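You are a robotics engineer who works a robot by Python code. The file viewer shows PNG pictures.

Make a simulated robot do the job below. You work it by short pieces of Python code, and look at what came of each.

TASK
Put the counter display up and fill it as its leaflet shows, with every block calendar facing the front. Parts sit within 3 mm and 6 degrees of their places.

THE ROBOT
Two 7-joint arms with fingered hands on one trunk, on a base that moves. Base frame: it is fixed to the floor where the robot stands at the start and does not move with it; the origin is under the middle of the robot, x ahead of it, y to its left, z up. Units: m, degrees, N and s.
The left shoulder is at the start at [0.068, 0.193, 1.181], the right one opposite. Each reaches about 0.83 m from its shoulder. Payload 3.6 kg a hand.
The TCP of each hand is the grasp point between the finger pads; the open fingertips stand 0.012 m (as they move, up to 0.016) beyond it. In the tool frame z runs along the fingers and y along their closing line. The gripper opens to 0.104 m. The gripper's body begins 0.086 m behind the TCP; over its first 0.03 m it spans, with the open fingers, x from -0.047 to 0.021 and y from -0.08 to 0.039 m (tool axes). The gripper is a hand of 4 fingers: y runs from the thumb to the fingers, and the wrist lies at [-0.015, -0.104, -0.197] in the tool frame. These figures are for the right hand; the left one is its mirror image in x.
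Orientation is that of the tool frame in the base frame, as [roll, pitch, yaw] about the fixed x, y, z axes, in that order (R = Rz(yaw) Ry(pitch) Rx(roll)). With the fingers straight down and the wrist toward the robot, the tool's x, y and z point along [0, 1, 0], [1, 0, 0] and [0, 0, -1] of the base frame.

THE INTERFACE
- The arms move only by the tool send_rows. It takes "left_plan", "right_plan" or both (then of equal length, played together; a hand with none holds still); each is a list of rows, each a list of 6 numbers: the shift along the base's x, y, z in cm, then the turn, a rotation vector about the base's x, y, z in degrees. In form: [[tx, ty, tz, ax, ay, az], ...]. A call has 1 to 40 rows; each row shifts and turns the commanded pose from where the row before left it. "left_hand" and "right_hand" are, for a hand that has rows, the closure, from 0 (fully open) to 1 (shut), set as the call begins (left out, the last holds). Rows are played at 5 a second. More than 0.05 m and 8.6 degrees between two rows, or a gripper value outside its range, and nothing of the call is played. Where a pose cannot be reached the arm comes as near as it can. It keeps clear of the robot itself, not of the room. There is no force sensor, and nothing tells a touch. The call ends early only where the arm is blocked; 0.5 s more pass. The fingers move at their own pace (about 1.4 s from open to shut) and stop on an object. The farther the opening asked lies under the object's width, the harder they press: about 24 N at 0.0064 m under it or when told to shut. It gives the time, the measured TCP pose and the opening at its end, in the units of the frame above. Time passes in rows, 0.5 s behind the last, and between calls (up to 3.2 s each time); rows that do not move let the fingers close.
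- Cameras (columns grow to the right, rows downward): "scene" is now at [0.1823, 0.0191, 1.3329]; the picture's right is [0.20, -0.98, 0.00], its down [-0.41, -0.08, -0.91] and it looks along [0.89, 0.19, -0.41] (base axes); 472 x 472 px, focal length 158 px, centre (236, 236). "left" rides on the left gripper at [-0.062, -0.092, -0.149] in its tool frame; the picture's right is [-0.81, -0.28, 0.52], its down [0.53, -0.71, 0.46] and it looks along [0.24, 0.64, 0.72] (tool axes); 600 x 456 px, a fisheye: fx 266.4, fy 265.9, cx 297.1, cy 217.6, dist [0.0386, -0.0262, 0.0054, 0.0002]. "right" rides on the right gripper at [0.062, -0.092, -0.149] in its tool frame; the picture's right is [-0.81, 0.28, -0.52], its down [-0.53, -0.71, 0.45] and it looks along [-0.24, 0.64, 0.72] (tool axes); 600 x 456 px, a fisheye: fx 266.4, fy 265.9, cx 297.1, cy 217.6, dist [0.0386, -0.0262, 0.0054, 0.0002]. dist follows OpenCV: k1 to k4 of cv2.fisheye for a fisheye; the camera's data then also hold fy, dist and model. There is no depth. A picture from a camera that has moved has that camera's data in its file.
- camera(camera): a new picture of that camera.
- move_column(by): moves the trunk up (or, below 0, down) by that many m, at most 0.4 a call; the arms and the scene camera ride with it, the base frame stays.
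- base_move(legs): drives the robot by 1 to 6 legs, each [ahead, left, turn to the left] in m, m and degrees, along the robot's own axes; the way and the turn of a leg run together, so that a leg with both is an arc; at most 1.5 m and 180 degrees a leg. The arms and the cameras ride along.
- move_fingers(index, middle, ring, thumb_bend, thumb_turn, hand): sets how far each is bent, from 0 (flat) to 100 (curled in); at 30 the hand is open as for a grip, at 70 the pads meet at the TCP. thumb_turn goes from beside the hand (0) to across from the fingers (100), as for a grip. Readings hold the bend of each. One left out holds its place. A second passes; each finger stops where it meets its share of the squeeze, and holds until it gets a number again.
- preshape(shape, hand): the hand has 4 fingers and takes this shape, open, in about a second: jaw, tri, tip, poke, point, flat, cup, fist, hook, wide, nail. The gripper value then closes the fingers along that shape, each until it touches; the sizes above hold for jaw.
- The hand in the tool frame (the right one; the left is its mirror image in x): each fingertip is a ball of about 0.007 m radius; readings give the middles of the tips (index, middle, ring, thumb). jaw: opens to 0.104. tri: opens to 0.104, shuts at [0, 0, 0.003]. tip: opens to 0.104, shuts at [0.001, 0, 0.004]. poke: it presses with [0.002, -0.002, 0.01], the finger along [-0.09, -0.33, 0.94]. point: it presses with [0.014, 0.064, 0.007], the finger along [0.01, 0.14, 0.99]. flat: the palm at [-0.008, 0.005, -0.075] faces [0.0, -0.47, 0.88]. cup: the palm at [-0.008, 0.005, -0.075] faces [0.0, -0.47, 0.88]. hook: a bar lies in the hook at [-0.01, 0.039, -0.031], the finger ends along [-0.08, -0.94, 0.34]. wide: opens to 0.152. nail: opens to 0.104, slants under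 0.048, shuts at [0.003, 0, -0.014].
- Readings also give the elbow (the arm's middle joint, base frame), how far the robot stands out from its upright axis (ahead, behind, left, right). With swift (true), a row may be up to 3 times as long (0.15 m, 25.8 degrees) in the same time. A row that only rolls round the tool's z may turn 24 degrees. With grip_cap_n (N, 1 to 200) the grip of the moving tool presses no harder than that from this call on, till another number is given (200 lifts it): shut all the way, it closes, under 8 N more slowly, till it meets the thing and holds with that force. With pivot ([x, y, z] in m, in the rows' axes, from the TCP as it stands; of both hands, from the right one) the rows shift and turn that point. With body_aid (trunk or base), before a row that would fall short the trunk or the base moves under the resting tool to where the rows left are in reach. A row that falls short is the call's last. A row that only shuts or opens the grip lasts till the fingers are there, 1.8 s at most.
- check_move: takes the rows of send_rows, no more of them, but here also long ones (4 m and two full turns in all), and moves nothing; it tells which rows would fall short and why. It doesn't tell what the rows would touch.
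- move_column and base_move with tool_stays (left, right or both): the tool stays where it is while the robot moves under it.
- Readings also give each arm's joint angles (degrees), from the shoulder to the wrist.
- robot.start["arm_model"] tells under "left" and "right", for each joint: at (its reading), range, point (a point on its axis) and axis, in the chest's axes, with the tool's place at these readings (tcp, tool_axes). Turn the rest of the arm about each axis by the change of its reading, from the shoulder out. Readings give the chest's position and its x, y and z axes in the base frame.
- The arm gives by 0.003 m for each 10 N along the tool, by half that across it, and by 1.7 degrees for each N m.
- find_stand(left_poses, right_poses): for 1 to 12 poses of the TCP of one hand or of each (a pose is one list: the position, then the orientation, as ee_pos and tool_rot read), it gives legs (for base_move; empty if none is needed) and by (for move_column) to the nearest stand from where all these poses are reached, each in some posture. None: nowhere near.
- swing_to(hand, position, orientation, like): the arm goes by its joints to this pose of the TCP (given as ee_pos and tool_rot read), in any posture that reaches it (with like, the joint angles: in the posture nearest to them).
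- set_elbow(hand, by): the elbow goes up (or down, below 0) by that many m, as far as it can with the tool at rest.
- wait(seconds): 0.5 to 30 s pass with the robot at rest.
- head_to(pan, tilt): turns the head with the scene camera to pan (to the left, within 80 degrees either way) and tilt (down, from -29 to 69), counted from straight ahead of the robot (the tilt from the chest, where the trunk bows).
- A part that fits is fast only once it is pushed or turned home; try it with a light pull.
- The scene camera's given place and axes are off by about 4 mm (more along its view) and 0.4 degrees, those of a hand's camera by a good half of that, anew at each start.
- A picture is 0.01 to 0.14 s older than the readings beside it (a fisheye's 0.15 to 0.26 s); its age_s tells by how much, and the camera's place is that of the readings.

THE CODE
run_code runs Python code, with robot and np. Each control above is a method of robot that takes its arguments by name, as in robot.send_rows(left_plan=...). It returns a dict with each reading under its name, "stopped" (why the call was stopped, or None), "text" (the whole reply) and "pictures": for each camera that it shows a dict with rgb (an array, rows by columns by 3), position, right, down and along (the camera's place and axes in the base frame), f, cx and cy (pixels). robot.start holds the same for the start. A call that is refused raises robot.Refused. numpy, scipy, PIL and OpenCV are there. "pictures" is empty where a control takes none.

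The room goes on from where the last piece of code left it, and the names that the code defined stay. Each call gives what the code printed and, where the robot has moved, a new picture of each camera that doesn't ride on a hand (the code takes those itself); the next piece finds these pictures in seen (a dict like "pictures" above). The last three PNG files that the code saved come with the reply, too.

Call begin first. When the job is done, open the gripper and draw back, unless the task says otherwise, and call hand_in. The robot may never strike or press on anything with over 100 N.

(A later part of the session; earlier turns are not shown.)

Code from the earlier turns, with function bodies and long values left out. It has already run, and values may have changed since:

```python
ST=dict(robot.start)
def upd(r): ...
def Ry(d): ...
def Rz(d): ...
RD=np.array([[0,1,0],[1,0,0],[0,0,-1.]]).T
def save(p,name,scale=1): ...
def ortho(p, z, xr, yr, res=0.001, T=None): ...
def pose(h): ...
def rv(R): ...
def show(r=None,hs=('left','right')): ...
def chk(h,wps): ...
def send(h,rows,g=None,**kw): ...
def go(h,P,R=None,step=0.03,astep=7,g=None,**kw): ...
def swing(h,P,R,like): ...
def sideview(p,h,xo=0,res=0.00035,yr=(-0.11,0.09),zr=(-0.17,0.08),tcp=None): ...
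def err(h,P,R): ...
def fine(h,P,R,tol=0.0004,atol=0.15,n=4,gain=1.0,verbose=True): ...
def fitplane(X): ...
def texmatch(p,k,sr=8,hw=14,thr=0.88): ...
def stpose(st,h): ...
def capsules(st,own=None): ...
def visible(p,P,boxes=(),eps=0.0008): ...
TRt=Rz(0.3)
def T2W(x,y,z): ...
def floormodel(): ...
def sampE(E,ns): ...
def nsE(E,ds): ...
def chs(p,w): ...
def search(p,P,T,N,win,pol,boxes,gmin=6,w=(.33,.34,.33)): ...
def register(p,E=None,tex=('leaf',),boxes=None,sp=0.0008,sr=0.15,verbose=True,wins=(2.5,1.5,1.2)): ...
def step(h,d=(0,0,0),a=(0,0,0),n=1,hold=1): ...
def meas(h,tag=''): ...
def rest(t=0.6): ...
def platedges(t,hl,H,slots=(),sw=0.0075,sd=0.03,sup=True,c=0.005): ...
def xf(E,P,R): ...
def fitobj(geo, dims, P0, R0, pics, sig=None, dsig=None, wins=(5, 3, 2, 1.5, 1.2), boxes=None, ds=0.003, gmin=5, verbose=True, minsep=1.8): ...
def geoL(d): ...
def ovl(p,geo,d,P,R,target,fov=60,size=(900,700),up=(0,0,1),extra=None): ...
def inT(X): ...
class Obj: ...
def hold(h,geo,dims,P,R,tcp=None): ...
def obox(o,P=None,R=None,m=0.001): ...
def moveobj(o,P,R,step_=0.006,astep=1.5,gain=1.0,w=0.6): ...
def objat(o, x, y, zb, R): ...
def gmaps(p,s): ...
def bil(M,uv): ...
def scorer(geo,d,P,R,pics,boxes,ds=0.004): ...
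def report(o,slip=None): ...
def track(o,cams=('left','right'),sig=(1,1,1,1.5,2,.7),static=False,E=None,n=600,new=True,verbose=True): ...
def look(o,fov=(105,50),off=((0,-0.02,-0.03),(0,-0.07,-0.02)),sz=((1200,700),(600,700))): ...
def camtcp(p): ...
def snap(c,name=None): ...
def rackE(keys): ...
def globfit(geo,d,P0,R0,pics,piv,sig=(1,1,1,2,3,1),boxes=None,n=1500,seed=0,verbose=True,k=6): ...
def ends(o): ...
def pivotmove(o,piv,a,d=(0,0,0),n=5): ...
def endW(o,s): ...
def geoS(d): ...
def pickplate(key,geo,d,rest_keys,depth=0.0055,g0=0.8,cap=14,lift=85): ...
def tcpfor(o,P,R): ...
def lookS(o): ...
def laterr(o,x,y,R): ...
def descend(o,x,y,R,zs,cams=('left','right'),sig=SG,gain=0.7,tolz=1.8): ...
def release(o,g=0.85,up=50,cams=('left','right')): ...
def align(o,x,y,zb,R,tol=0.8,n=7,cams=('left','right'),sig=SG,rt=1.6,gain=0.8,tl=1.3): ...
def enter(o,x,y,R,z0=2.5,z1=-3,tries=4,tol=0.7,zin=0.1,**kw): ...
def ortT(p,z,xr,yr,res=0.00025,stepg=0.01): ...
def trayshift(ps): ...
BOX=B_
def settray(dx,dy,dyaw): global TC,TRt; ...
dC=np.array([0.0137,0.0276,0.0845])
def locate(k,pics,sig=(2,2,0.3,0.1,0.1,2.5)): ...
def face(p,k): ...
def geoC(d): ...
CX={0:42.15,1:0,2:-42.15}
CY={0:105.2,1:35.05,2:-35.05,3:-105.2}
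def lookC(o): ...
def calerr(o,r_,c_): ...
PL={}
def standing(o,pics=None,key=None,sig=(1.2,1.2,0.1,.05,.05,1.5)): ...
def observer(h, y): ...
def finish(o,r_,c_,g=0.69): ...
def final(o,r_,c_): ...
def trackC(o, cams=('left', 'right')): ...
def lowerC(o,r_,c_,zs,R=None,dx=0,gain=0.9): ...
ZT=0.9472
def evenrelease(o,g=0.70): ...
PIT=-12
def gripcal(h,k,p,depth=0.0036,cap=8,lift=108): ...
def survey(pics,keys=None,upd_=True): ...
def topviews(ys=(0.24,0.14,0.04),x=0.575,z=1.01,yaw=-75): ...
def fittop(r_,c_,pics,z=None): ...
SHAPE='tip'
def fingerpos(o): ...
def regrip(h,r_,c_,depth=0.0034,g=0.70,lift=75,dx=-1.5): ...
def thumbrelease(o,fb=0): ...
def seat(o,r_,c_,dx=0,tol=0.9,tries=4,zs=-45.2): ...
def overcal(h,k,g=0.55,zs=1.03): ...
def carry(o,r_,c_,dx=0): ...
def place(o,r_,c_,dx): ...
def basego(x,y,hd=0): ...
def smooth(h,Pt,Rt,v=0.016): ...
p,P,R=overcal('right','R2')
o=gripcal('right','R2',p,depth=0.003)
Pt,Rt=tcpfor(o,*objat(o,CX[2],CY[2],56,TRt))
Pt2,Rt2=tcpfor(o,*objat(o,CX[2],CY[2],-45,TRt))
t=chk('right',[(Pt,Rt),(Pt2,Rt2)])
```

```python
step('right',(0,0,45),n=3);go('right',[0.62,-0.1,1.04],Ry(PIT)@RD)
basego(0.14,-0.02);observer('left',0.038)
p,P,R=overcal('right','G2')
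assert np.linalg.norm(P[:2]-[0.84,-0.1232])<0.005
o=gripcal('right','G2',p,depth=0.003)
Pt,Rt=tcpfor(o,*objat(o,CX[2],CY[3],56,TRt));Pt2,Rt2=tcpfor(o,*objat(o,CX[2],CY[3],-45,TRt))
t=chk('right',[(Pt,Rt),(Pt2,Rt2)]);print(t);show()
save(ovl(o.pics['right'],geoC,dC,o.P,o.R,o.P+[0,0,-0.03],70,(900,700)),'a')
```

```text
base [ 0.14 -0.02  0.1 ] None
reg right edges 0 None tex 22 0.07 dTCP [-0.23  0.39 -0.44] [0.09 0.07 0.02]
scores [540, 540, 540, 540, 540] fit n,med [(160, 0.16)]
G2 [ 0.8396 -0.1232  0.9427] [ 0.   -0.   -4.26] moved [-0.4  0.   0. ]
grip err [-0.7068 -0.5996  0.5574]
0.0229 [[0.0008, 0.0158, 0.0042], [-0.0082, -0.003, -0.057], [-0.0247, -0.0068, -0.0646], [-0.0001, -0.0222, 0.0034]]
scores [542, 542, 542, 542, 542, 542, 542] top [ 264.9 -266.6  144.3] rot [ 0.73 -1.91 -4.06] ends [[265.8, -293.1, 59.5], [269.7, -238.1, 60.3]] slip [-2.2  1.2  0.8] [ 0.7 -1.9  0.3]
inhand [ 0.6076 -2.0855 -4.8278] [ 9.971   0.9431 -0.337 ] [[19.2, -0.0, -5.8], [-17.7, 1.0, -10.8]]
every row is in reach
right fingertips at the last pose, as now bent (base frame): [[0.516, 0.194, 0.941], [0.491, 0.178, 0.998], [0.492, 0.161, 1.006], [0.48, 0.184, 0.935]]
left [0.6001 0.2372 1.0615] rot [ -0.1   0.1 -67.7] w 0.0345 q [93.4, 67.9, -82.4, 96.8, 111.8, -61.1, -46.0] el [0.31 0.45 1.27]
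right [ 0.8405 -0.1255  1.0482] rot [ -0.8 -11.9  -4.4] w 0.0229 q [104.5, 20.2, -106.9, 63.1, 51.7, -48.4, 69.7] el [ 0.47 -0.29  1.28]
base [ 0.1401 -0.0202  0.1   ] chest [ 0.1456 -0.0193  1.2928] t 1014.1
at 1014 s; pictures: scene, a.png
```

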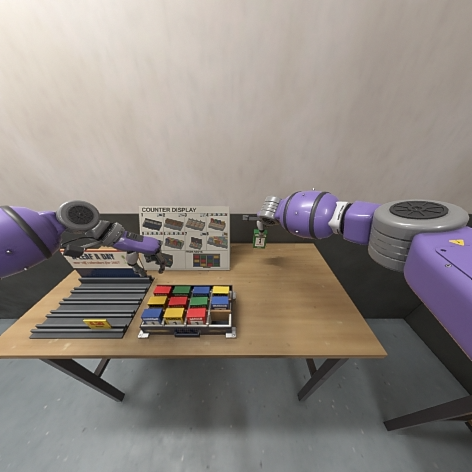

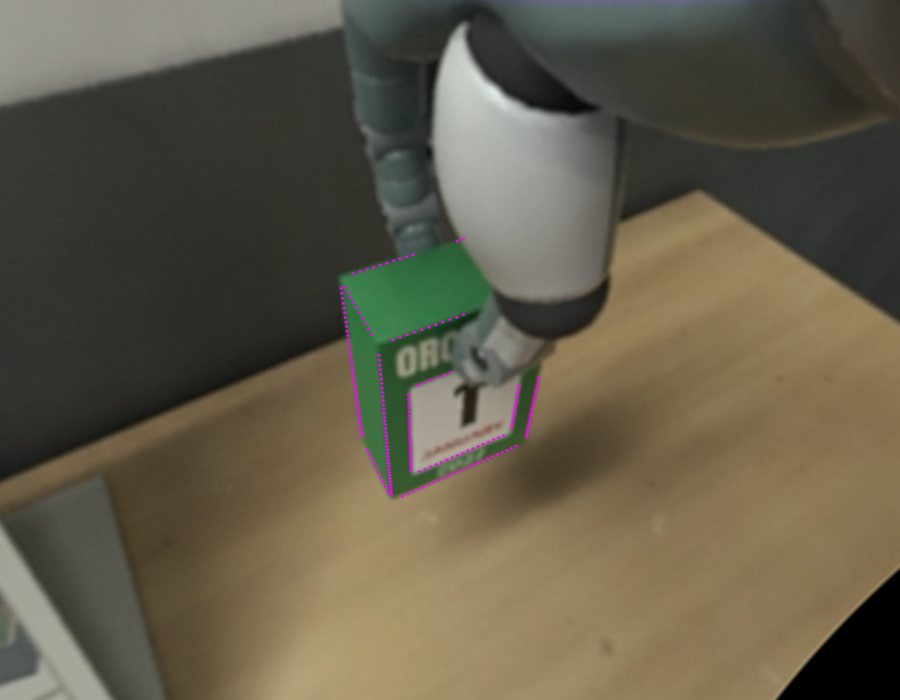

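```python
if carry(o,2,3,0.6): place(o,2,3,0.6)
show()
```

```text
scores [549, 549, 549, 549, 549, 549, 549] top [ -41.2 -104.1  138.1] rot [ 0.28 -0.6  -1.13] ends [[-40.9, -131.3, 53.5], [-39.8, -76.1, 53.8]] slip [ 1.2 -0.4 -1.7] [ 0.2 -0.3 -0.7]
scores [547, 547, 547, 547, 547, 547, 547] top [ -42.6 -104.3  104.9] rot [-0.27 -1.02 -0.02] ends [[-41.1, -132.3, 20.5], [-41.1, -77.1, 20.2]] slip [-1.  -0.4  0.1] [-0.5 -1.   0.1]
score 0.538 top [ -42.  -105.7   70.5] rot [-0.12  0.01  2.24] ends [[-40.9, -133.5, -13.9], [-43.1, -78.3, -14.0]] slip [ 0.1 -0.1  0.2] [-0.3  0.   2.2]
score 0.571 top [ -41.2 -105.2   43.7] rot [-0.22  0.02  0.17] ends [[-41.1, -133.2, -40.7], [-41.3, -78.0, -40.9]] slip [0.3 0.3 0. ] [-0.  -0.  -0.5]
score 0.584 top [ -41.5 -105.1   39.7] rot [ 0.28 -0.02 -0.16] ends [[-41.6, -132.3, -45.0], [-41.4, -77.1, -44.7]] slip [-0.1  0.1  0.2] [0.5 0.  0.2]
  seat top [0.  0.1] bottom [0.  0.5] z -44.8 yaw -0.2
True (array([0.6, 0.3, 0.4]), array([ 0.3, -0. , -0.2])) [[19.0, 0.1, -4.7], [-18.6, 0.6, -8.7]]
  cell 1 3 score 0.52 [ 1.3 -0.2  0.3] 1.7
FINAL 2 3 0.556 (array([-1.3,  2.2, -0.6]), array([-0.,  0., -1.]))
  cell 1 3 score 0.57 [ 1.  -0.4 -0.4] 1.0
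left [0.6    0.2373 1.0615] rot [ -0.1   0.1 -67.7] w 0.0345 q [93.3, 67.9, -82.4, 96.8, 111.8, -61.1, -46.1] el [0.31 0.45 1.27]
right [0.5342 0.0376 0.9882] rot [-0.5 -8.8 -1.6] w 0.0353 q [100.1, 9.7, -111.3, 119.2, 35.3, -94.4, 118.6] el [ 0.48 -0.23  1.26]
base [ 0.1401 -0.0202  0.1   ] chest [ 0.1458 -0.0189  1.2924] t 1032.8
at 1033 s; pictures: scene, a.png
```

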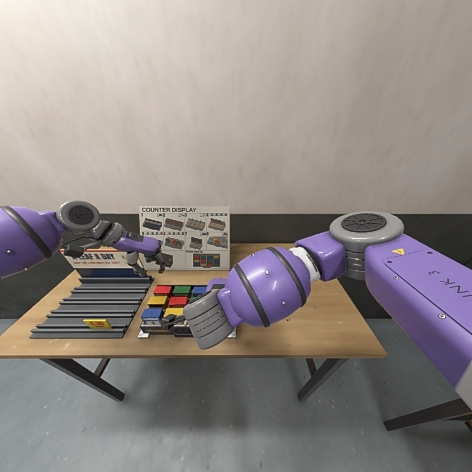

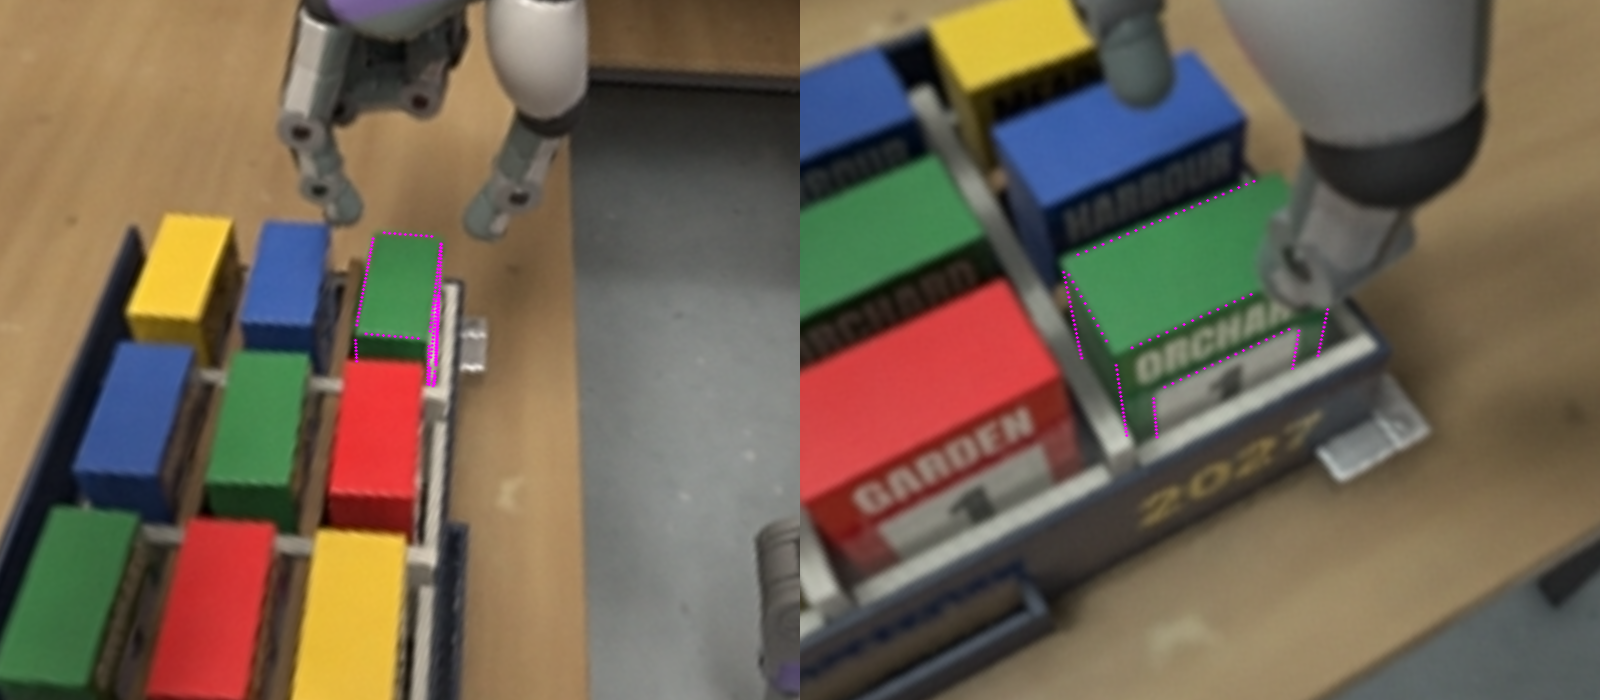

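```python
step('right',(0,0,45),n=3);go('right',[0.60,-0.28,1.06],Rz(20)@RD)
basego(0.11,0.07)
tv=topviews(ys=(0.24,0.17,0.10,0.03),x=0.565,z=1.02)
for k in sorted(PL): fittop(*k,tv)
save(np.vstack([ortho(tv[i],ZT,(0.49,0.66),(-0.02,0.30),0.0003) for i in (1,3)]),'a');show()
```

```text
base [ 0.11    0.0702 -0.2   ] None
reg left edges 151 0.17 tex 39 0.08 dTCP [-0.83 -1.74 -0.06] [ 0.16  0.12 -0.01]
reg left edges 127 0.18 tex 44 0.04 dTCP [-1.16 -1.26 -0.91] [0.24 0.05 0.08]
reg left edges 102 0.17 tex 47 0.06 dTCP [-1.27 -1.8  -0.62] [ 0.16  0.19 -0.03]
reg left edges 139 0.21 tex 46 0.07 dTCP [-0.26 -1.1  -0.86] [ 0.14  0.28 -0.02]
cell 0 0 all-edge [ 0.2 -0.5] top [ 0.7 -0.5 39.7] yaw -0.7 size [28.2 55.7]
cell 0 1 all-edge [ 0.8 -0.3] top [ 0.9 -0.3 40.6] yaw -0.0 size [27.4 55.4]
cell 0 2 all-edge [-0.5  0.1] top [-0.5  0.2 40.3] yaw 0.6 size [27.4 55.2]
cell 0 3 all-edge [1.2 0.6] top [ 0.8  0.5 39.5] yaw -1.4 size [27.9 55.7]
cell 1 0 all-edge [0.9 0. ] top [ 0.9  0.3 39.4] yaw 1.2 size [27.8 55.7]
cell 1 1 all-edge [-1.3 -0.4] top [-1.3 -0.3 41.1] yaw 1.5 size [27.7 55.4]
cell 1 2 all-edge [-1.5  0. ] top [-1.4  0.2 40.1] yaw 2.1 size [27.8 55.4]
cell 1 3 all-edge [1.  0.3] top [ 1.   0.1 39.4] yaw 1.5 size [27.8 55.6]
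cell 2 0 all-edge [-1.3 -0. ] top [-1.4  0.2 39.4] yaw 1.1 size [27.  55.5]
cell 2 1 all-edge [ 0.4 -0. ] top [-0.2 -0.2 41.3] yaw 0.8 size [28.8 55.5]
cell 2 2 all-edge [0.  0.5] top [-0.6  0.8 40.2] yaw 1.1 size [28.6 55.4]
cell 2 3 all-edge [-1.1  3. ] top [-1.2  3.  39.6] yaw -1.1 size [27.7 55.5]
left [ 0.6419 -0.0206  1.0208] rot [  6.7   8.4 -75. ] w 0.0345 q [96.6, 5.7, -89.1, 59.6, 94.7, -61.8, -24.2] el [0.45 0.27 1.25]
right [ 0.5724 -0.1917  1.0583] rot [ 0.  -0.1 20. ] w 0.0353 q [122.4, 72.6, -118.4, 117.0, 71.1, -45.4, 32.6] el [ 0.25 -0.41  1.31]
base [ 0.1099  0.0703 -0.2   ] chest [0.117  0.0709 1.2934] t 1046.3
at 1046 s; pictures: scene, a.png
```

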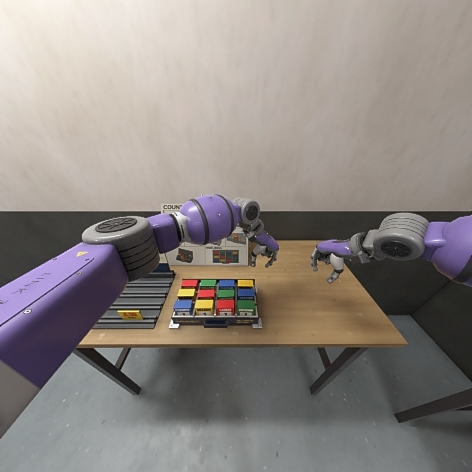

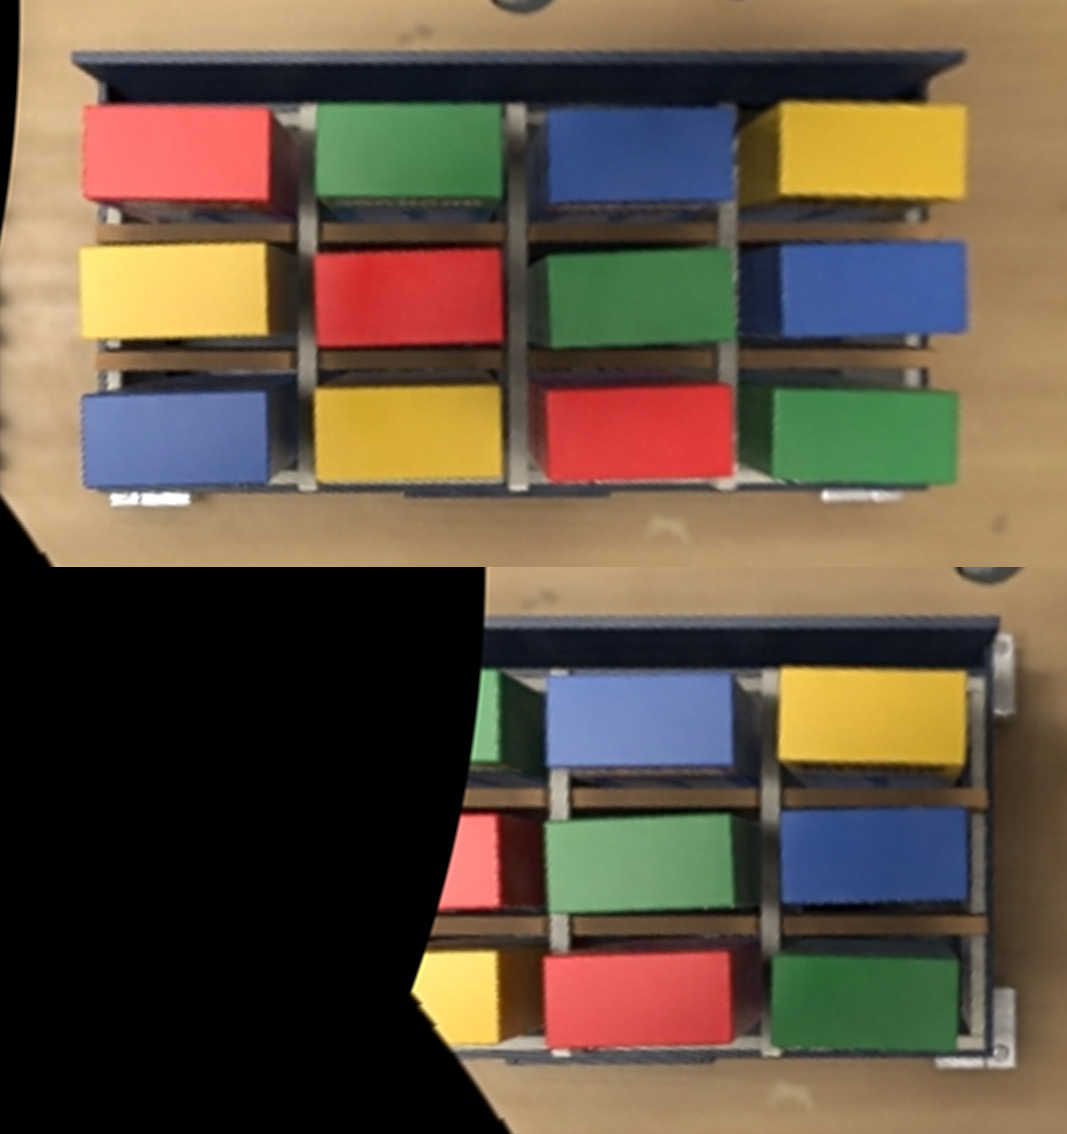

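```python
P,R=fittop(2,3,tv);PL[2,3].P=np.r_[P[:2],ZT];PL[2,3].R=Rz(rv(R)[2])
go('left',pose('left')[0]+[0,0.03,0.04]);observer('left',0.038)
basego(0.085,0.06);observer('left',0.038)
go('right',[0.56,-0.05,1.03],Ry(PIT)@RD)
o=regrip('right',2,3,depth=0.003,lift=70);lookC(o);show()
```

```text
cell 2 3 all-edge [-1.1  3. ] top [-1.2  3.  39.6] yaw -1.1 size [27.7 55.5]
base [0.0878 0.0631 0.1   ] None
err [  2.6  -1.1 -30.7]
err [ -0.3   0.6 -17.8]
err [-0.3 -0.9 -5.9]
grip err [-0.0089  0.019  -0.072 ]
0.026 [[0.0005, 0.0194, 0.0037], [-0.0095, -0.0031, -0.0572], [-0.0256, -0.0048, -0.0654], [-0.0001, -0.0193, 0.0024]]
scores [558, 558, 558, 558, 558, 558, 558] top [ -44.5 -104.   108.3] rot [-0.1  -1.6  -0.97] ends [[-42.6, -131.8, 23.9], [-41.7, -76.6, 23.8]] slip [-1.  -1.5 -0.6] [-0.2 -1.6  0.2]
inhand [-1.6128  0.9317 -2.2309] [10.668  -0.299  -0.0665] [[19.2, 2.1, -2.4], [-18.9, 1.1, -8.9]]
left [0.5999 0.2377 1.0589] rot [  0.3   0.2 -67.9] w 0.0345 q [94.3, 51.8, -82.5, 87.5, 106.4, -60.1, -38.7] el [0.32 0.48 1.26]
right [0.5303 0.0393 1.0142] rot [  0.  -12.3  -0.7] w 0.0254 q [100.0, 27.7, -108.1, 124.3, 27.8, -87.8, 107.3] el [ 0.4  -0.25  1.26]
base [0.0878 0.063  0.1   ] chest [0.09   0.0596 1.2926] t 1072.4
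at 1072 s; pictures: scene, a.png
```

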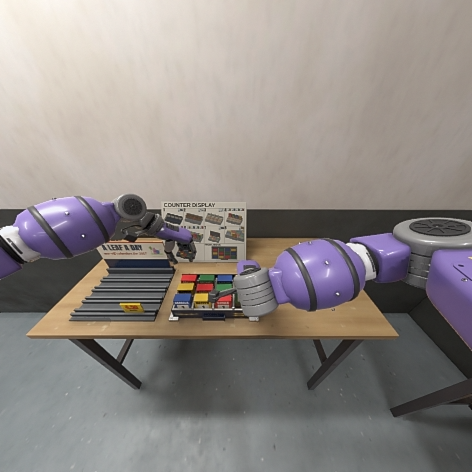

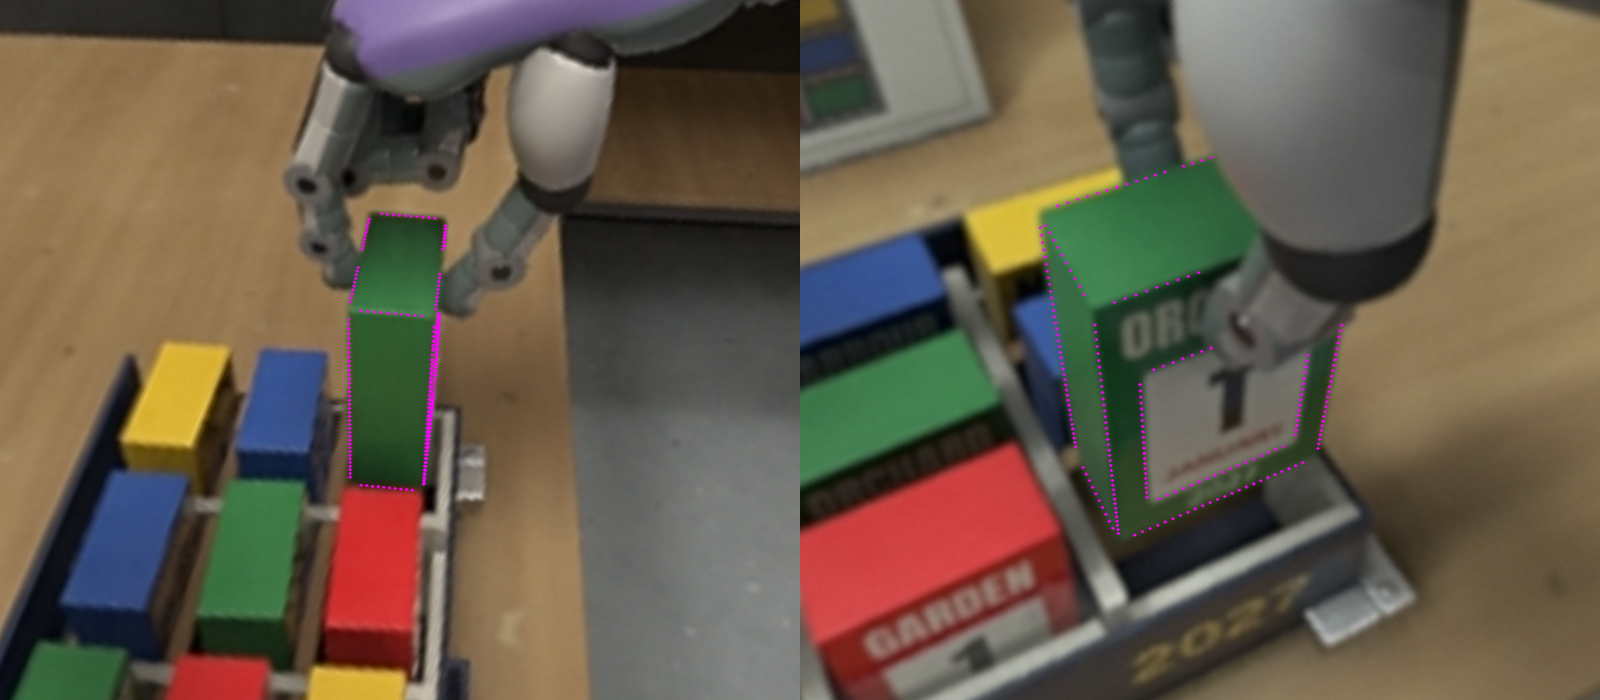

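```python
place(o,2,3,0.5);show()
```

```text
scores [557, 557, 557, 557, 557, 557, 557] top [ -41.9 -105.4  104.5] rot [-0.38 -0.07  0.01] ends [[-41.7, -133.6, 20.2], [-41.7, -78.4, 19.9]] slip [0.  0.  0.1] [-0.3 -0.1  0.2]
score 0.577 top [ -41.9 -104.4   69.9] rot [ 0.35 -0.05 -0.95] ends [[-42.3, -131.5, -14.8], [-41.3, -76.3, -14.5]] slip [ 0.   0.4 -0. ] [ 0.3 -0.  -1. ]
score 0.574 top [ -41.3 -105.8   44. ] rot [-0.23 -0.09 -0.06] ends [[-41.2, -133.7, -40.4], [-41.2, -78.5, -40.6]] slip [-0.1  0.1  0.2] [-0.1 -0.   0.4]
score 0.541 top [ -42.1 -105.2   40.3] rot [-1.21 -0.06  1.17] ends [[-41.4, -134.5, -43.6], [-42.5, -79.3, -44.8]] slip [ 0.1 -0.1  0.1] [-1.  -0.   1.2]
  seat top [-0.4  0. ] bottom [-0.3 -1.7] z -44.2 yaw 1.2
score 0.558 top [ -40.8 -105.3   41.9] rot [-0.24  0.33  0.19] ends [[-41.2, -133.3, -42.4], [-41.4, -78.1, -42.7]] slip [-0. -0. -0.] [-0.2 -0.  -0.2]
score 0.554 top [ -41.9 -105.6   39.7] rot [ 0.37 -0.17  0.09] ends [[-41.6, -132.7, -44.9], [-41.7, -77.5, -44.6]] slip [0.1 0.1 0.2] [ 0.1 -0.  -0.1]
  seat top [-0.3 -0.4] bottom [-0.   0.1] z -44.8 yaw 0.1
True (array([ 0.3, -0.1,  0.4]), array([ 0.4, -0.2,  0.1])) [[19.2, 1.5, -2.9], [-20.0, 0.4, -9.5]]
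  cell 1 3 score 0.52 [ 1.1 -0.4  0.3] 1.7
FINAL 2 3 0.532 (array([-0.7,  1.9, -0. ]), array([-0. ,  0. ,  0.5]))
  cell 1 3 score 0.56 [ 1.  -0.4 -0.5] 1.3
left [0.5999 0.2377 1.059 ] rot [  0.3   0.2 -67.9] w 0.0345 q [94.2, 51.7, -82.5, 87.4, 106.4, -60.0, -38.8] el [0.33 0.48 1.25]
right [0.5309 0.0379 0.9887] rot [  1.8 -10.9  -0.5] w 0.0348 q [97.4, 28.8, -109.7, 122.2, 25.3, -83.4, 108.0] el [ 0.4  -0.26  1.25]
base [0.0878 0.063  0.1   ] chest [0.0902 0.0598 1.2937] t 1087.4
at 1087 s; pictures: scene, a.png
```

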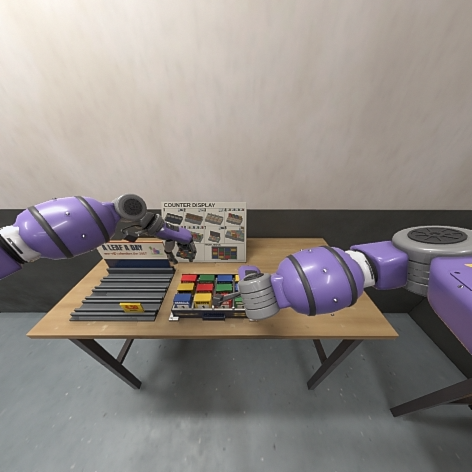

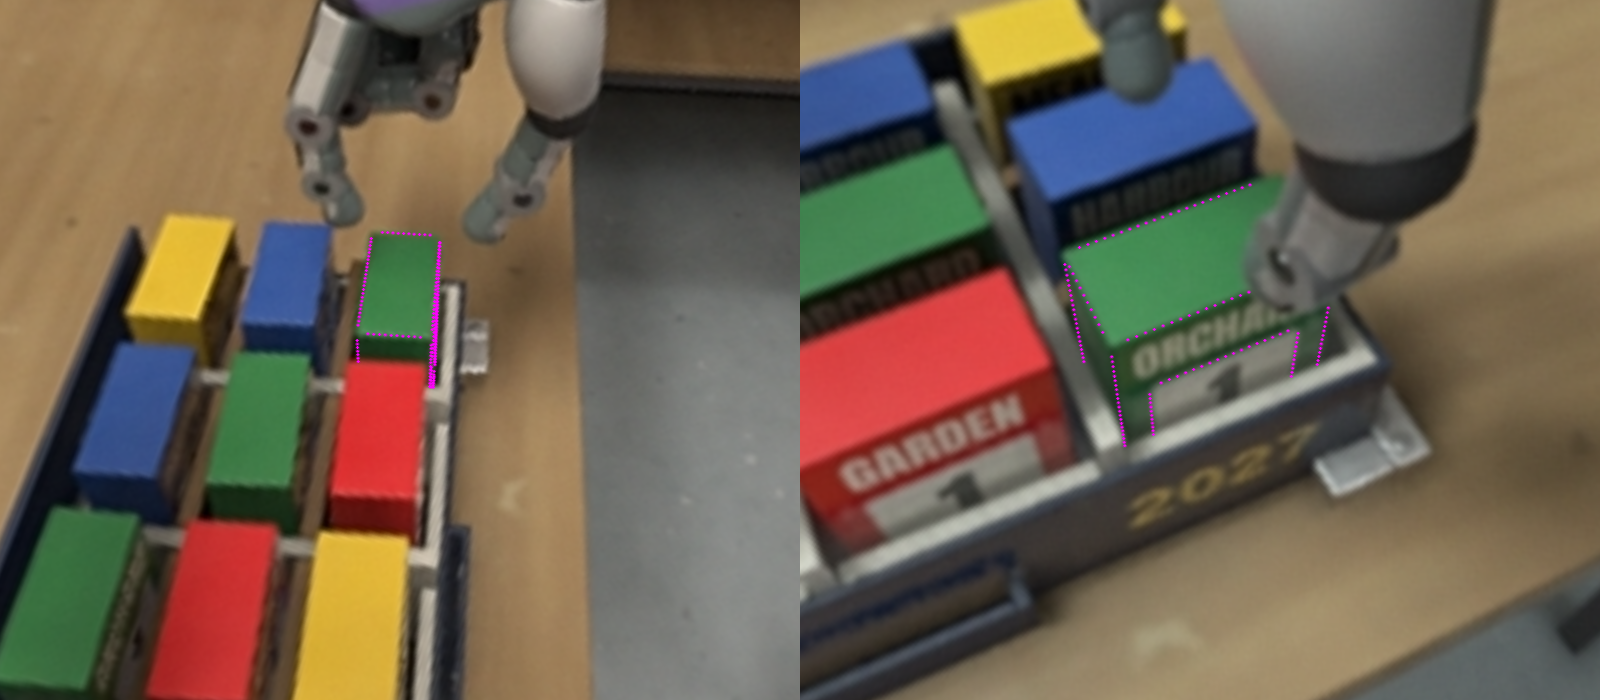

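```python
step('right',(0,0,45),n=3);go('right',[0.58,-0.24,1.06],Rz(20)@RD)
tv=topviews(ys=(0.12,0.05),x=0.555,z=1.02)
for k in [(1,3),(2,2)]: fittop(*k,tv)
P,R=fittop(2,3,tv)
save(np.vstack([ortho(tv[i],ZT,(0.49,0.66),(-0.02,0.20),0.0003) for i in (1,)]),'a',1.5);show()
```

```text
reg left edges 114 0.14 tex 49 0.06 dTCP [-0.76 -0.93  0.01] [ 0.26  0.19 -0.04]
reg left edges 129 0.15 tex 44 0.06 dTCP [-1.11 -0.64  0.05] [0.13 0.19 0.  ]
cell 1 3 all-edge [1.  0.4] top [ 0.4  0.3 40.3] yaw 1.7 size [28.8 55.7]
cell 2 2 all-edge [-0.1  0.7] top [-0.2  0.8 41.1] yaw 1.5 size [27.6 55.5]
cell 2 3 all-edge [-0.   2.8] top [-0.3  2.7 40.8] yaw 0.7 size [27.7 55.5]
left [ 0.6321 -0.0001  1.0216] rot [  6.6   8.8 -74.9] w 0.0345 q [96.6, 8.1, -88.7, 57.6, 97.1, -62.9, -29.2] el [0.42 0.27 1.25]
right [ 0.5785 -0.2382  1.0601] rot [-0.2  0.2 19.8] w 0.0348 q [119.2, 71.9, -115.0, 106.4, 79.9, -43.8, 19.7] el [ 0.24 -0.42  1.31]
base [0.0878 0.063  0.1   ] chest [0.0917 0.0596 1.2923] t 1095.4
at 1095 s; pictures: scene, a.png
```

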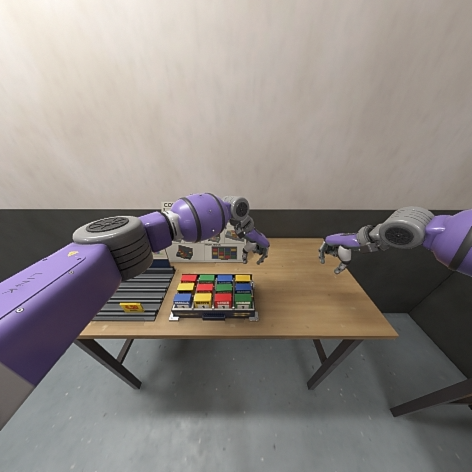

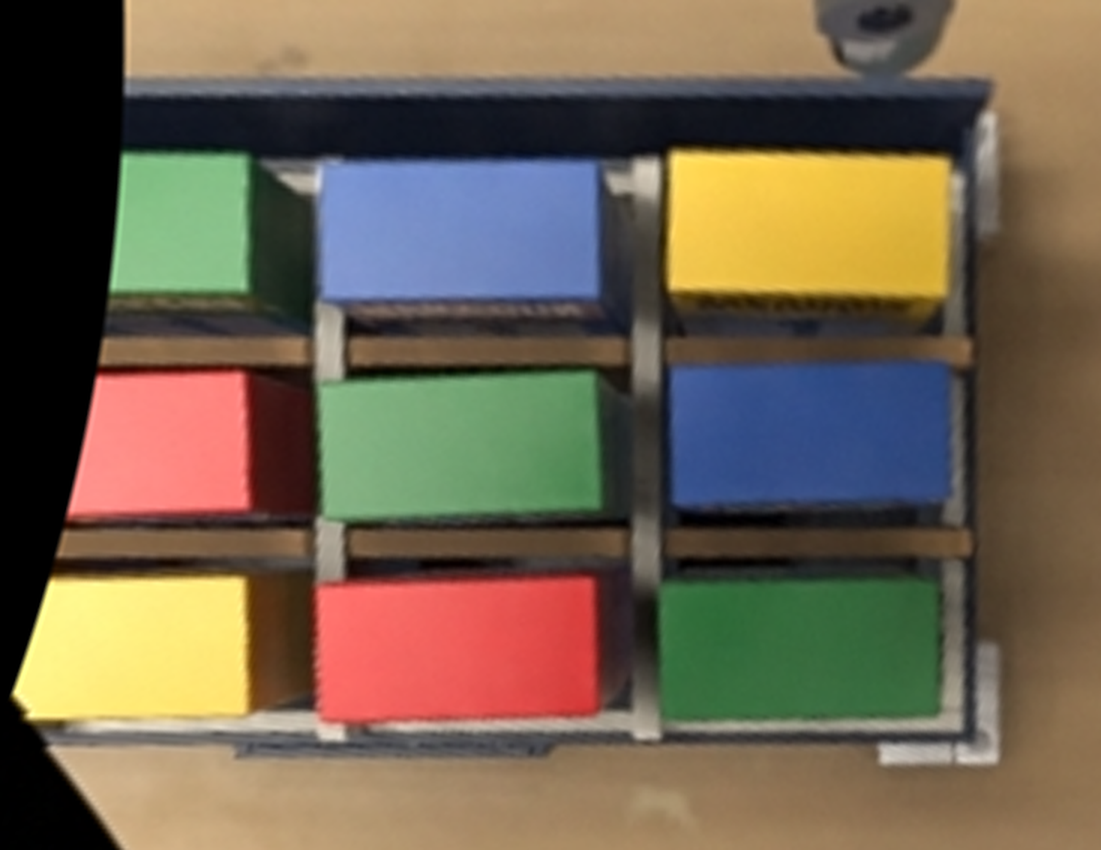

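```python
def tcpreg(h,n=1): return register(snap(h),verbose=False,sp=0.0015,sr=0.25)['tcp']
def shiftcal(h,r_,c_,P,R,d_mm,depth=0.003,dx=-1.0,g=0.70):
    P=np.r_[P[:2],ZT];R=Rz(rv(R)[2]);Rg=R@Ry(PIT)@RD;Pg=P+[dx/1000,0,-depth]
    upd(robot.preshape(shape=SHAPE,hand=h));send(h,[[0]*6],g=g)
    go(h,Pg+[0,0,0.03],Rg,step=0.01,astep=4);rest()
    for dz in(0.017,0.006,0):
        t=tcpreg(h);step(h,(Pg+[0,0,dz]-t[0])*1000,rv(Rg@t[1].T),n=5);rest()
    t=tcpreg(h);e=(Pg-t[0])*1000;print('grip err',e);assert abs(e[2])<2
    send(h,[[0]*6],g=1.0,grip_cap_n=8);rest();print(ST[h+'_fingertips'])
    t0=tcpreg(h);BOX.pop(f'c{r_}{c_}',None);o=hold(h,geoC,dC,P,R,t0)
    def bot():
        t=tcpreg(h);Pn=t[0]+t[1]@o.p;Rn=t[1]@o.r;B=Pn+Rn@[0,0,-dC[2]];print('top',np.round(inT(Pn)-[CX[r_],CY[c_],39.7],1),'bottom',np.round(inT(B)-[CX[r_],CY[c_],-44.8],1),np.round(rv(Rn@TRt.T),1));o.P,o.R,o.tcp=Pn,Rn,t;return B
    B0=bot();Bt=B0+np.r_[d_mm,0]/1000
    step(h,(0,0,4),n=4);rest();bot()
    step(h,np.r_[d_mm,0],n=4);rest();B=bot()
    step(h,np.r_[(Bt-B)[:2]*700,(Bt-B)[2]*1000+1.2],n=4);rest();B=bot()
    step(h,np.r_[(Bt-B)[:2]*700,(Bt-B)[2]*1000],n=3);rest();B=bot()
    thumbrelease(o);final(o,r_,c_);return o
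go('left',pose('left')[0]+[0,0.03,0.04]);observer('left',0.038)
go('right',[0.56,-0.05,1.03],Ry(PIT)@RD)
o=shiftcal('right',2,3,P,R,[0.8,-2.7]);show()
```

```text
grip err [-0.1107  0.1775  0.2198]
[[0.0005, 0.0189, 0.0046], [-0.0077, -0.0039, -0.0564], [-0.0248, -0.0062, -0.0642], [-0.0001, -0.0186, 0.0029]]
top [-0.4  2.6  0.2] bottom [-0.4  2.6  0.2] [-0.   0.   0.7]
top [-0.2  2.8  4. ] bottom [-0.1  2.8  4. ] [-0.  -0.1  0.7]
top [ 0.6 -0.2  3.7] bottom [ 0.7 -0.2  3.7] [ 0.  -0.   0.7]
top [0.4 0.  1.9] bottom [0.4 0.  1.9] [-0.  -0.   0.7]
top [0.5 0.  0.6] bottom [0.6 0.  0.6] [-0.  -0.   0.7]
FINAL 2 3 0.535 (array([ 2.9, -1.1,  0.2]), array([-0. ,  0. ,  2.6]))
left [0.5983 0.2393 1.0584] rot [  0.1   0.1 -68. ] w 0.0345 q [93.9, 52.2, -81.9, 87.8, 106.5, -60.3, -39.0] el [0.32 0.48 1.26]
right [0.5301 0.0373 0.9872] rot [ -0.4 -12.3   0.6] w 0.0353 q [96.7, 28.1, -109.6, 122.4, 23.5, -85.6, 106.3] el [ 0.4  -0.25  1.24]
base [0.0878 0.063  0.1   ] chest [0.0925 0.0594 1.2928] t 1124.9
at 1125 s; pictures: scene, a.png
```

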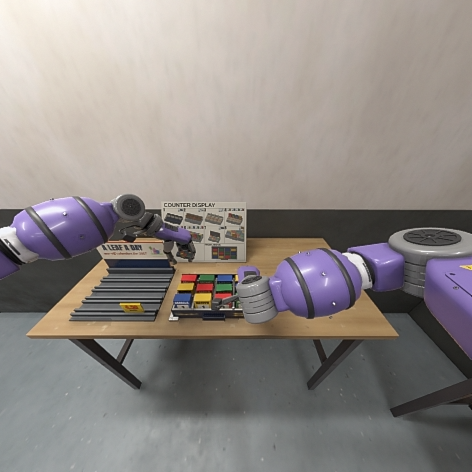

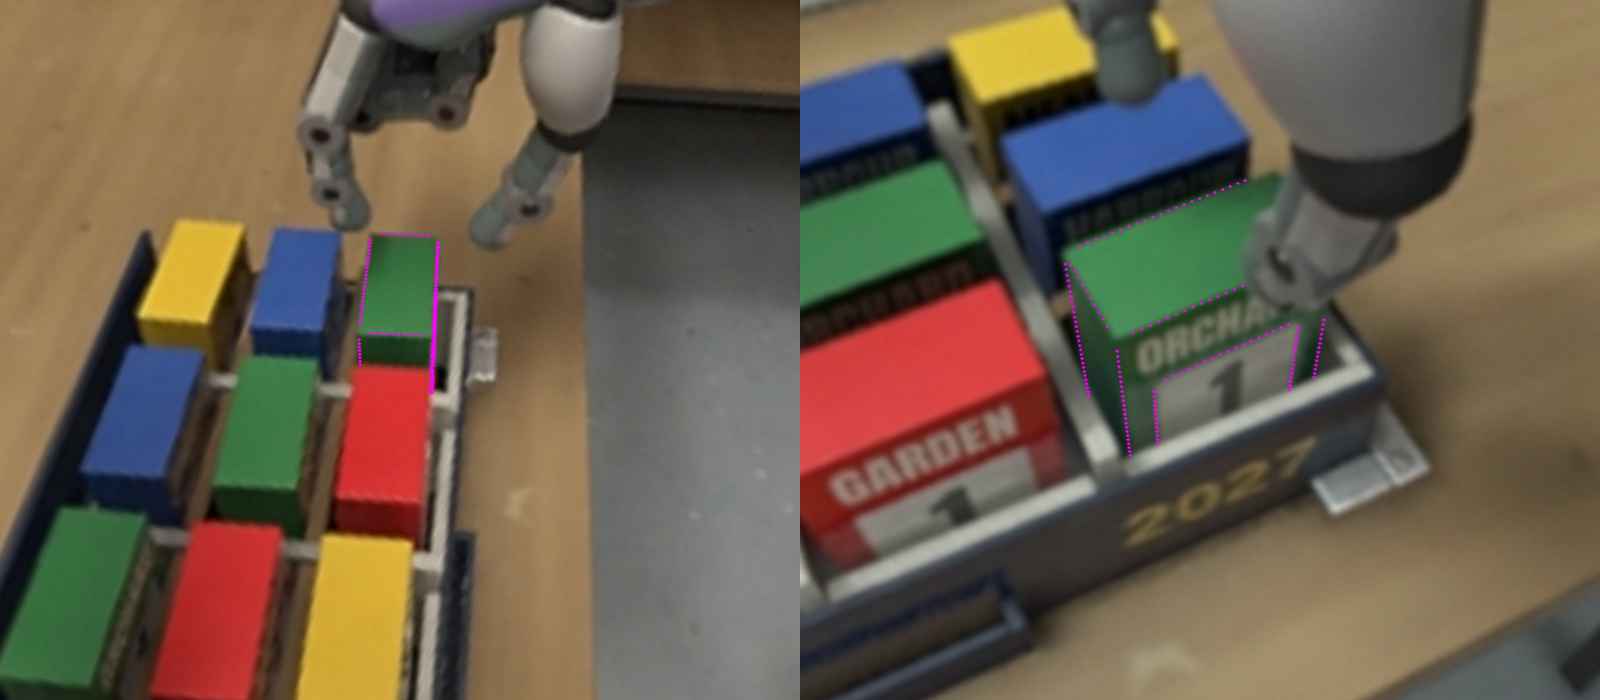

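```python
_trackC_old=trackC
def trackC(o,cams=('left','right')):
    Pt,Rt=pose(o.h);bx=list(BOX.values());b2=bx+[obox(o,Pt+Rt@o.p,Rt@o.r,0.002)]
    o.pics={c:register(snap(c),boxes=b2,verbose=False,sp=0.0015,sr=0.25) for c in cams};Pt,Rt=o.pics[o.h]['tcp'];P0=Pt+Rt@o.p;R0=Rt@o.r;pics=list(o.pics.values())
    sc=scorer(o.geo,o.d,P0,R0,pics,bx)
    P,R,_=fitobj(o.geo,o.d,P0,R0,pics,sig=[.0005,.0005,.0007,0.02,0.02,0.3],wins=(1.8,1.2),boxes=bx,verbose=False)
    o.score=sc(P,R,0.6);o.slip=((P-P0)*1000,rv(R@R0.T));o.p,o.r,o.P,o.R,o.tcp=Rt.T@(P-Pt),Rt.T@R,P,R,(Pt,Rt)
    print('score',round(o.score,3),end=' ');report(o,o.slip);return o
o=regrip('right',2,3,depth=0.003,lift=100,dx=-2.5)
for i in range(2):
    moveobj(o,*objat(o,CX[2]+0.4,CY[3],50,TRt),step_=0.003);track(o,sig=(1,1,1,1.5,1.5,1.5),verbose=False)
lookC(o);show()
```

```text
err [  1.1  -0.3 -31.1]
err [  0.1   0.1 -16.9]
err [ 1.   0.4 -6.4]
grip err [-0.3129  0.3116 -0.1948]
0.0258 [[0.0, 0.0203, 0.004], [-0.0079, -0.0045, -0.0562], [-0.0248, -0.0056, -0.0644], [-0.0003, -0.0186, 0.0032]]
scores [560, 559, 559, 559, 559, 559, 559] top [ -40.  -106.4  137.2] rot [-0.24 -1.75  2.91] ends [[-36.0, -134.2, 52.9], [-38.8, -79.1, 52.6]] slip [-1.2 -0.5 -1. ] [-0.2 -1.7  0.4]
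inhand [-0.4432  1.3181 -1.8559] [10.3849 -0.3011 -0.4063] [[18.6, 0.1, -1.6], [-19.9, 1.0, -8.5]]
scores [553, 553, 553, 553, 552, 552, 552] top [ -42.1 -105.   134. ] rot [ 0.24 -1.84 -0.84] ends [[-39.8, -132.3, 49.4], [-39.0, -77.1, 49.7]] slip [-0.3  0.4 -0.5] [ 0.5 -1.7 -1. ]
scores [549, 549, 549, 549, 549, 549, 549] top [ -41.3 -105.1  134.4] rot [ 0.17 -0.14 -0.3 ] ends [[-41.3, -132.4, 49.8], [-41.0, -77.2, 50.0]] slip [ 0.  -0.   0.1] [-0.  -0.   0.1]
left [0.5983 0.2393 1.0584] rot [ -0.    0.1 -68. ] w 0.0345 q [94.1, 52.3, -81.8, 88.0, 106.4, -60.4, -38.9] el [0.32 0.48 1.26]
right [0.5319 0.0364 1.0394] rot [ 0.  -8.8  0.5] w 0.0248 q [102.8, 30.1, -103.1, 124.5, 36.2, -86.1, 101.2] el [ 0.4  -0.26  1.28]
base [0.0878 0.063  0.1   ] chest [0.0921 0.0605 1.2912] t 1146.7
at 1147 s; pictures: scene, a.png
```

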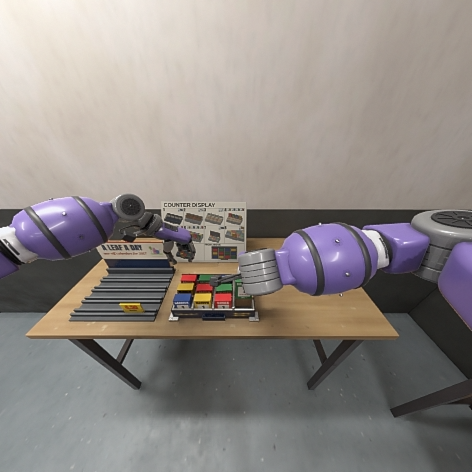

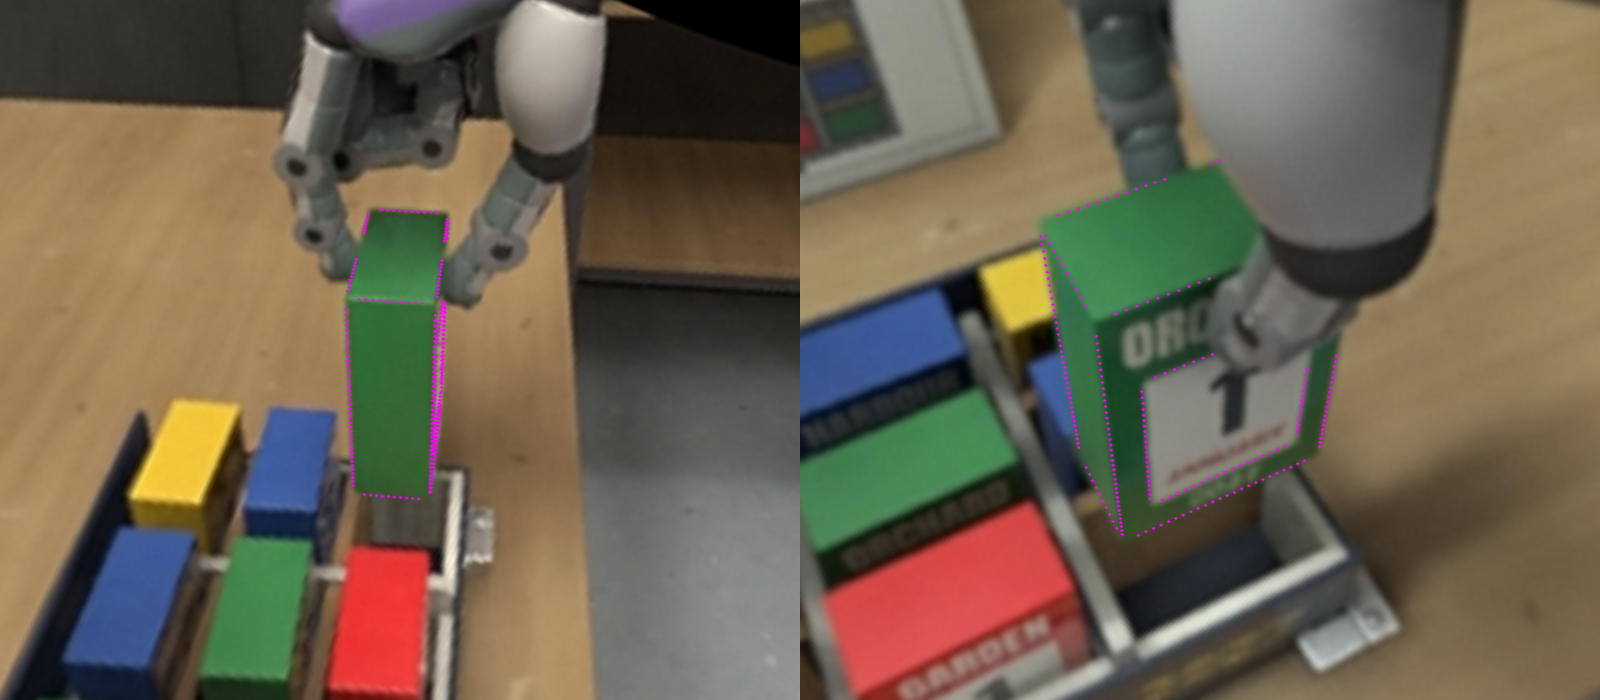

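```python
ok=place(o,2,3,0.5)
if ok:
    step('right',(0,0,45),n=3);go('right',[0.58,-0.24,1.06],Rz(20)@RD)
    tv=topviews(ys=(0.12,0.05),x=0.555,z=1.02)
    for k in [(1,3),(2,2)]: fittop(*k,tv)
    P,R=fittop(2,3,tv)
    save(np.vstack([ortho(tv[i],ZT,(0.49,0.66),(-0.02,0.20),0.0003) for i in (1,)]),'a',1.5)
show()
```

```text
scores [554, 554, 554, 554, 554, 554, 554] top [ -40.6 -105.3  104.6] rot [-0.44  0.77  0.94] ends [[-41.3, -133.5, 20.3], [-42.2, -78.4, 19.9]] slip [ 0.6 -0.4 -0. ] [-0.6  0.6  0.9]
score 0.585 top [ -41.6 -105.    69.9] rot [-0.44  0.32 -0.61] ends [[-42.3, -133.2, -14.4], [-41.7, -78.0, -14.8]] slip [0.1 0.7 0.3] [ 0.   0.  -1.1]
score 0.548 top [ -41.4 -104.9   43.8] rot [ 0.04 -0.16  1.84] ends [[-40.3, -132.5, -40.7], [-42.0, -77.3, -40.7]] slip [ 0.2 -0.2  0. ] [-0.   0.   2.4]
score 0.585 top [ -40.9 -105.1   39.6] rot [ 0.01 -0.13 -0.08] ends [[-40.7, -132.7, -44.9], [-40.6, -77.5, -44.9]] slip [ 0.4  0.1 -0.2] [-0.   0.  -0.6]
  seat top [0.8 0.1] bottom [1.  0.1] z -44.9 yaw -0.1
True (array([1.4, 0.1, 0.3]), array([ 0. , -0.1, -0.1])) [[18.9, 1.0, -2.4], [-19.8, -0.4, -8.5]]
  cell 1 3 score 0.52 [ 1.5 -0.   0.3] 1.7
FINAL 2 3 0.535 (array([-0.9,  0.6, -0.2]), array([-0. ,  0. ,  1.3]))
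  cell 1 3 score 0.57 [ 1.4 -0.   0.3] 1.0
reg left edges 116 0.13 tex 50 0.06 dTCP [-1.72 -1.89 -0.55] [0.23 0.16 0.02]
reg left edges 119 0.14 tex 44 0.06 dTCP [-1.07 -1.29 -0.06] [ 0.2   0.21 -0.07]
cell 1 3 all-edge [1.3 0.4] top [ 1.3  0.2 39.8] yaw 1.3 size [27.6 55.8]
cell 2 2 all-edge [-0.3  0.8] top [-0.3  0.8 40. ] yaw 1.5 size [27.7 55.5]
cell 2 3 all-edge [-0.4  1.2] top [-0.8  1.  39.6] yaw 0.8 size [27.7 55.9]
left [ 0.6327 -0.0003  1.0199] rot [  6.5   8.8 -74.6] w 0.0345 q [96.9, 7.9, -89.7, 57.3, 97.9, -62.3, -29.1] el [0.42 0.27 1.25]
right [ 0.5792 -0.2385  1.0608] rot [-0.1  0.3 19.7] w 0.0361 q [115.3, 72.2, -110.1, 106.3, 79.6, -45.2, 19.3] el [ 0.23 -0.42  1.3 ]
base [0.0878 0.063  0.1   ] chest [0.0923 0.0599 1.2926] t 1167.3
at 1167 s; pictures: scene, a.png
```

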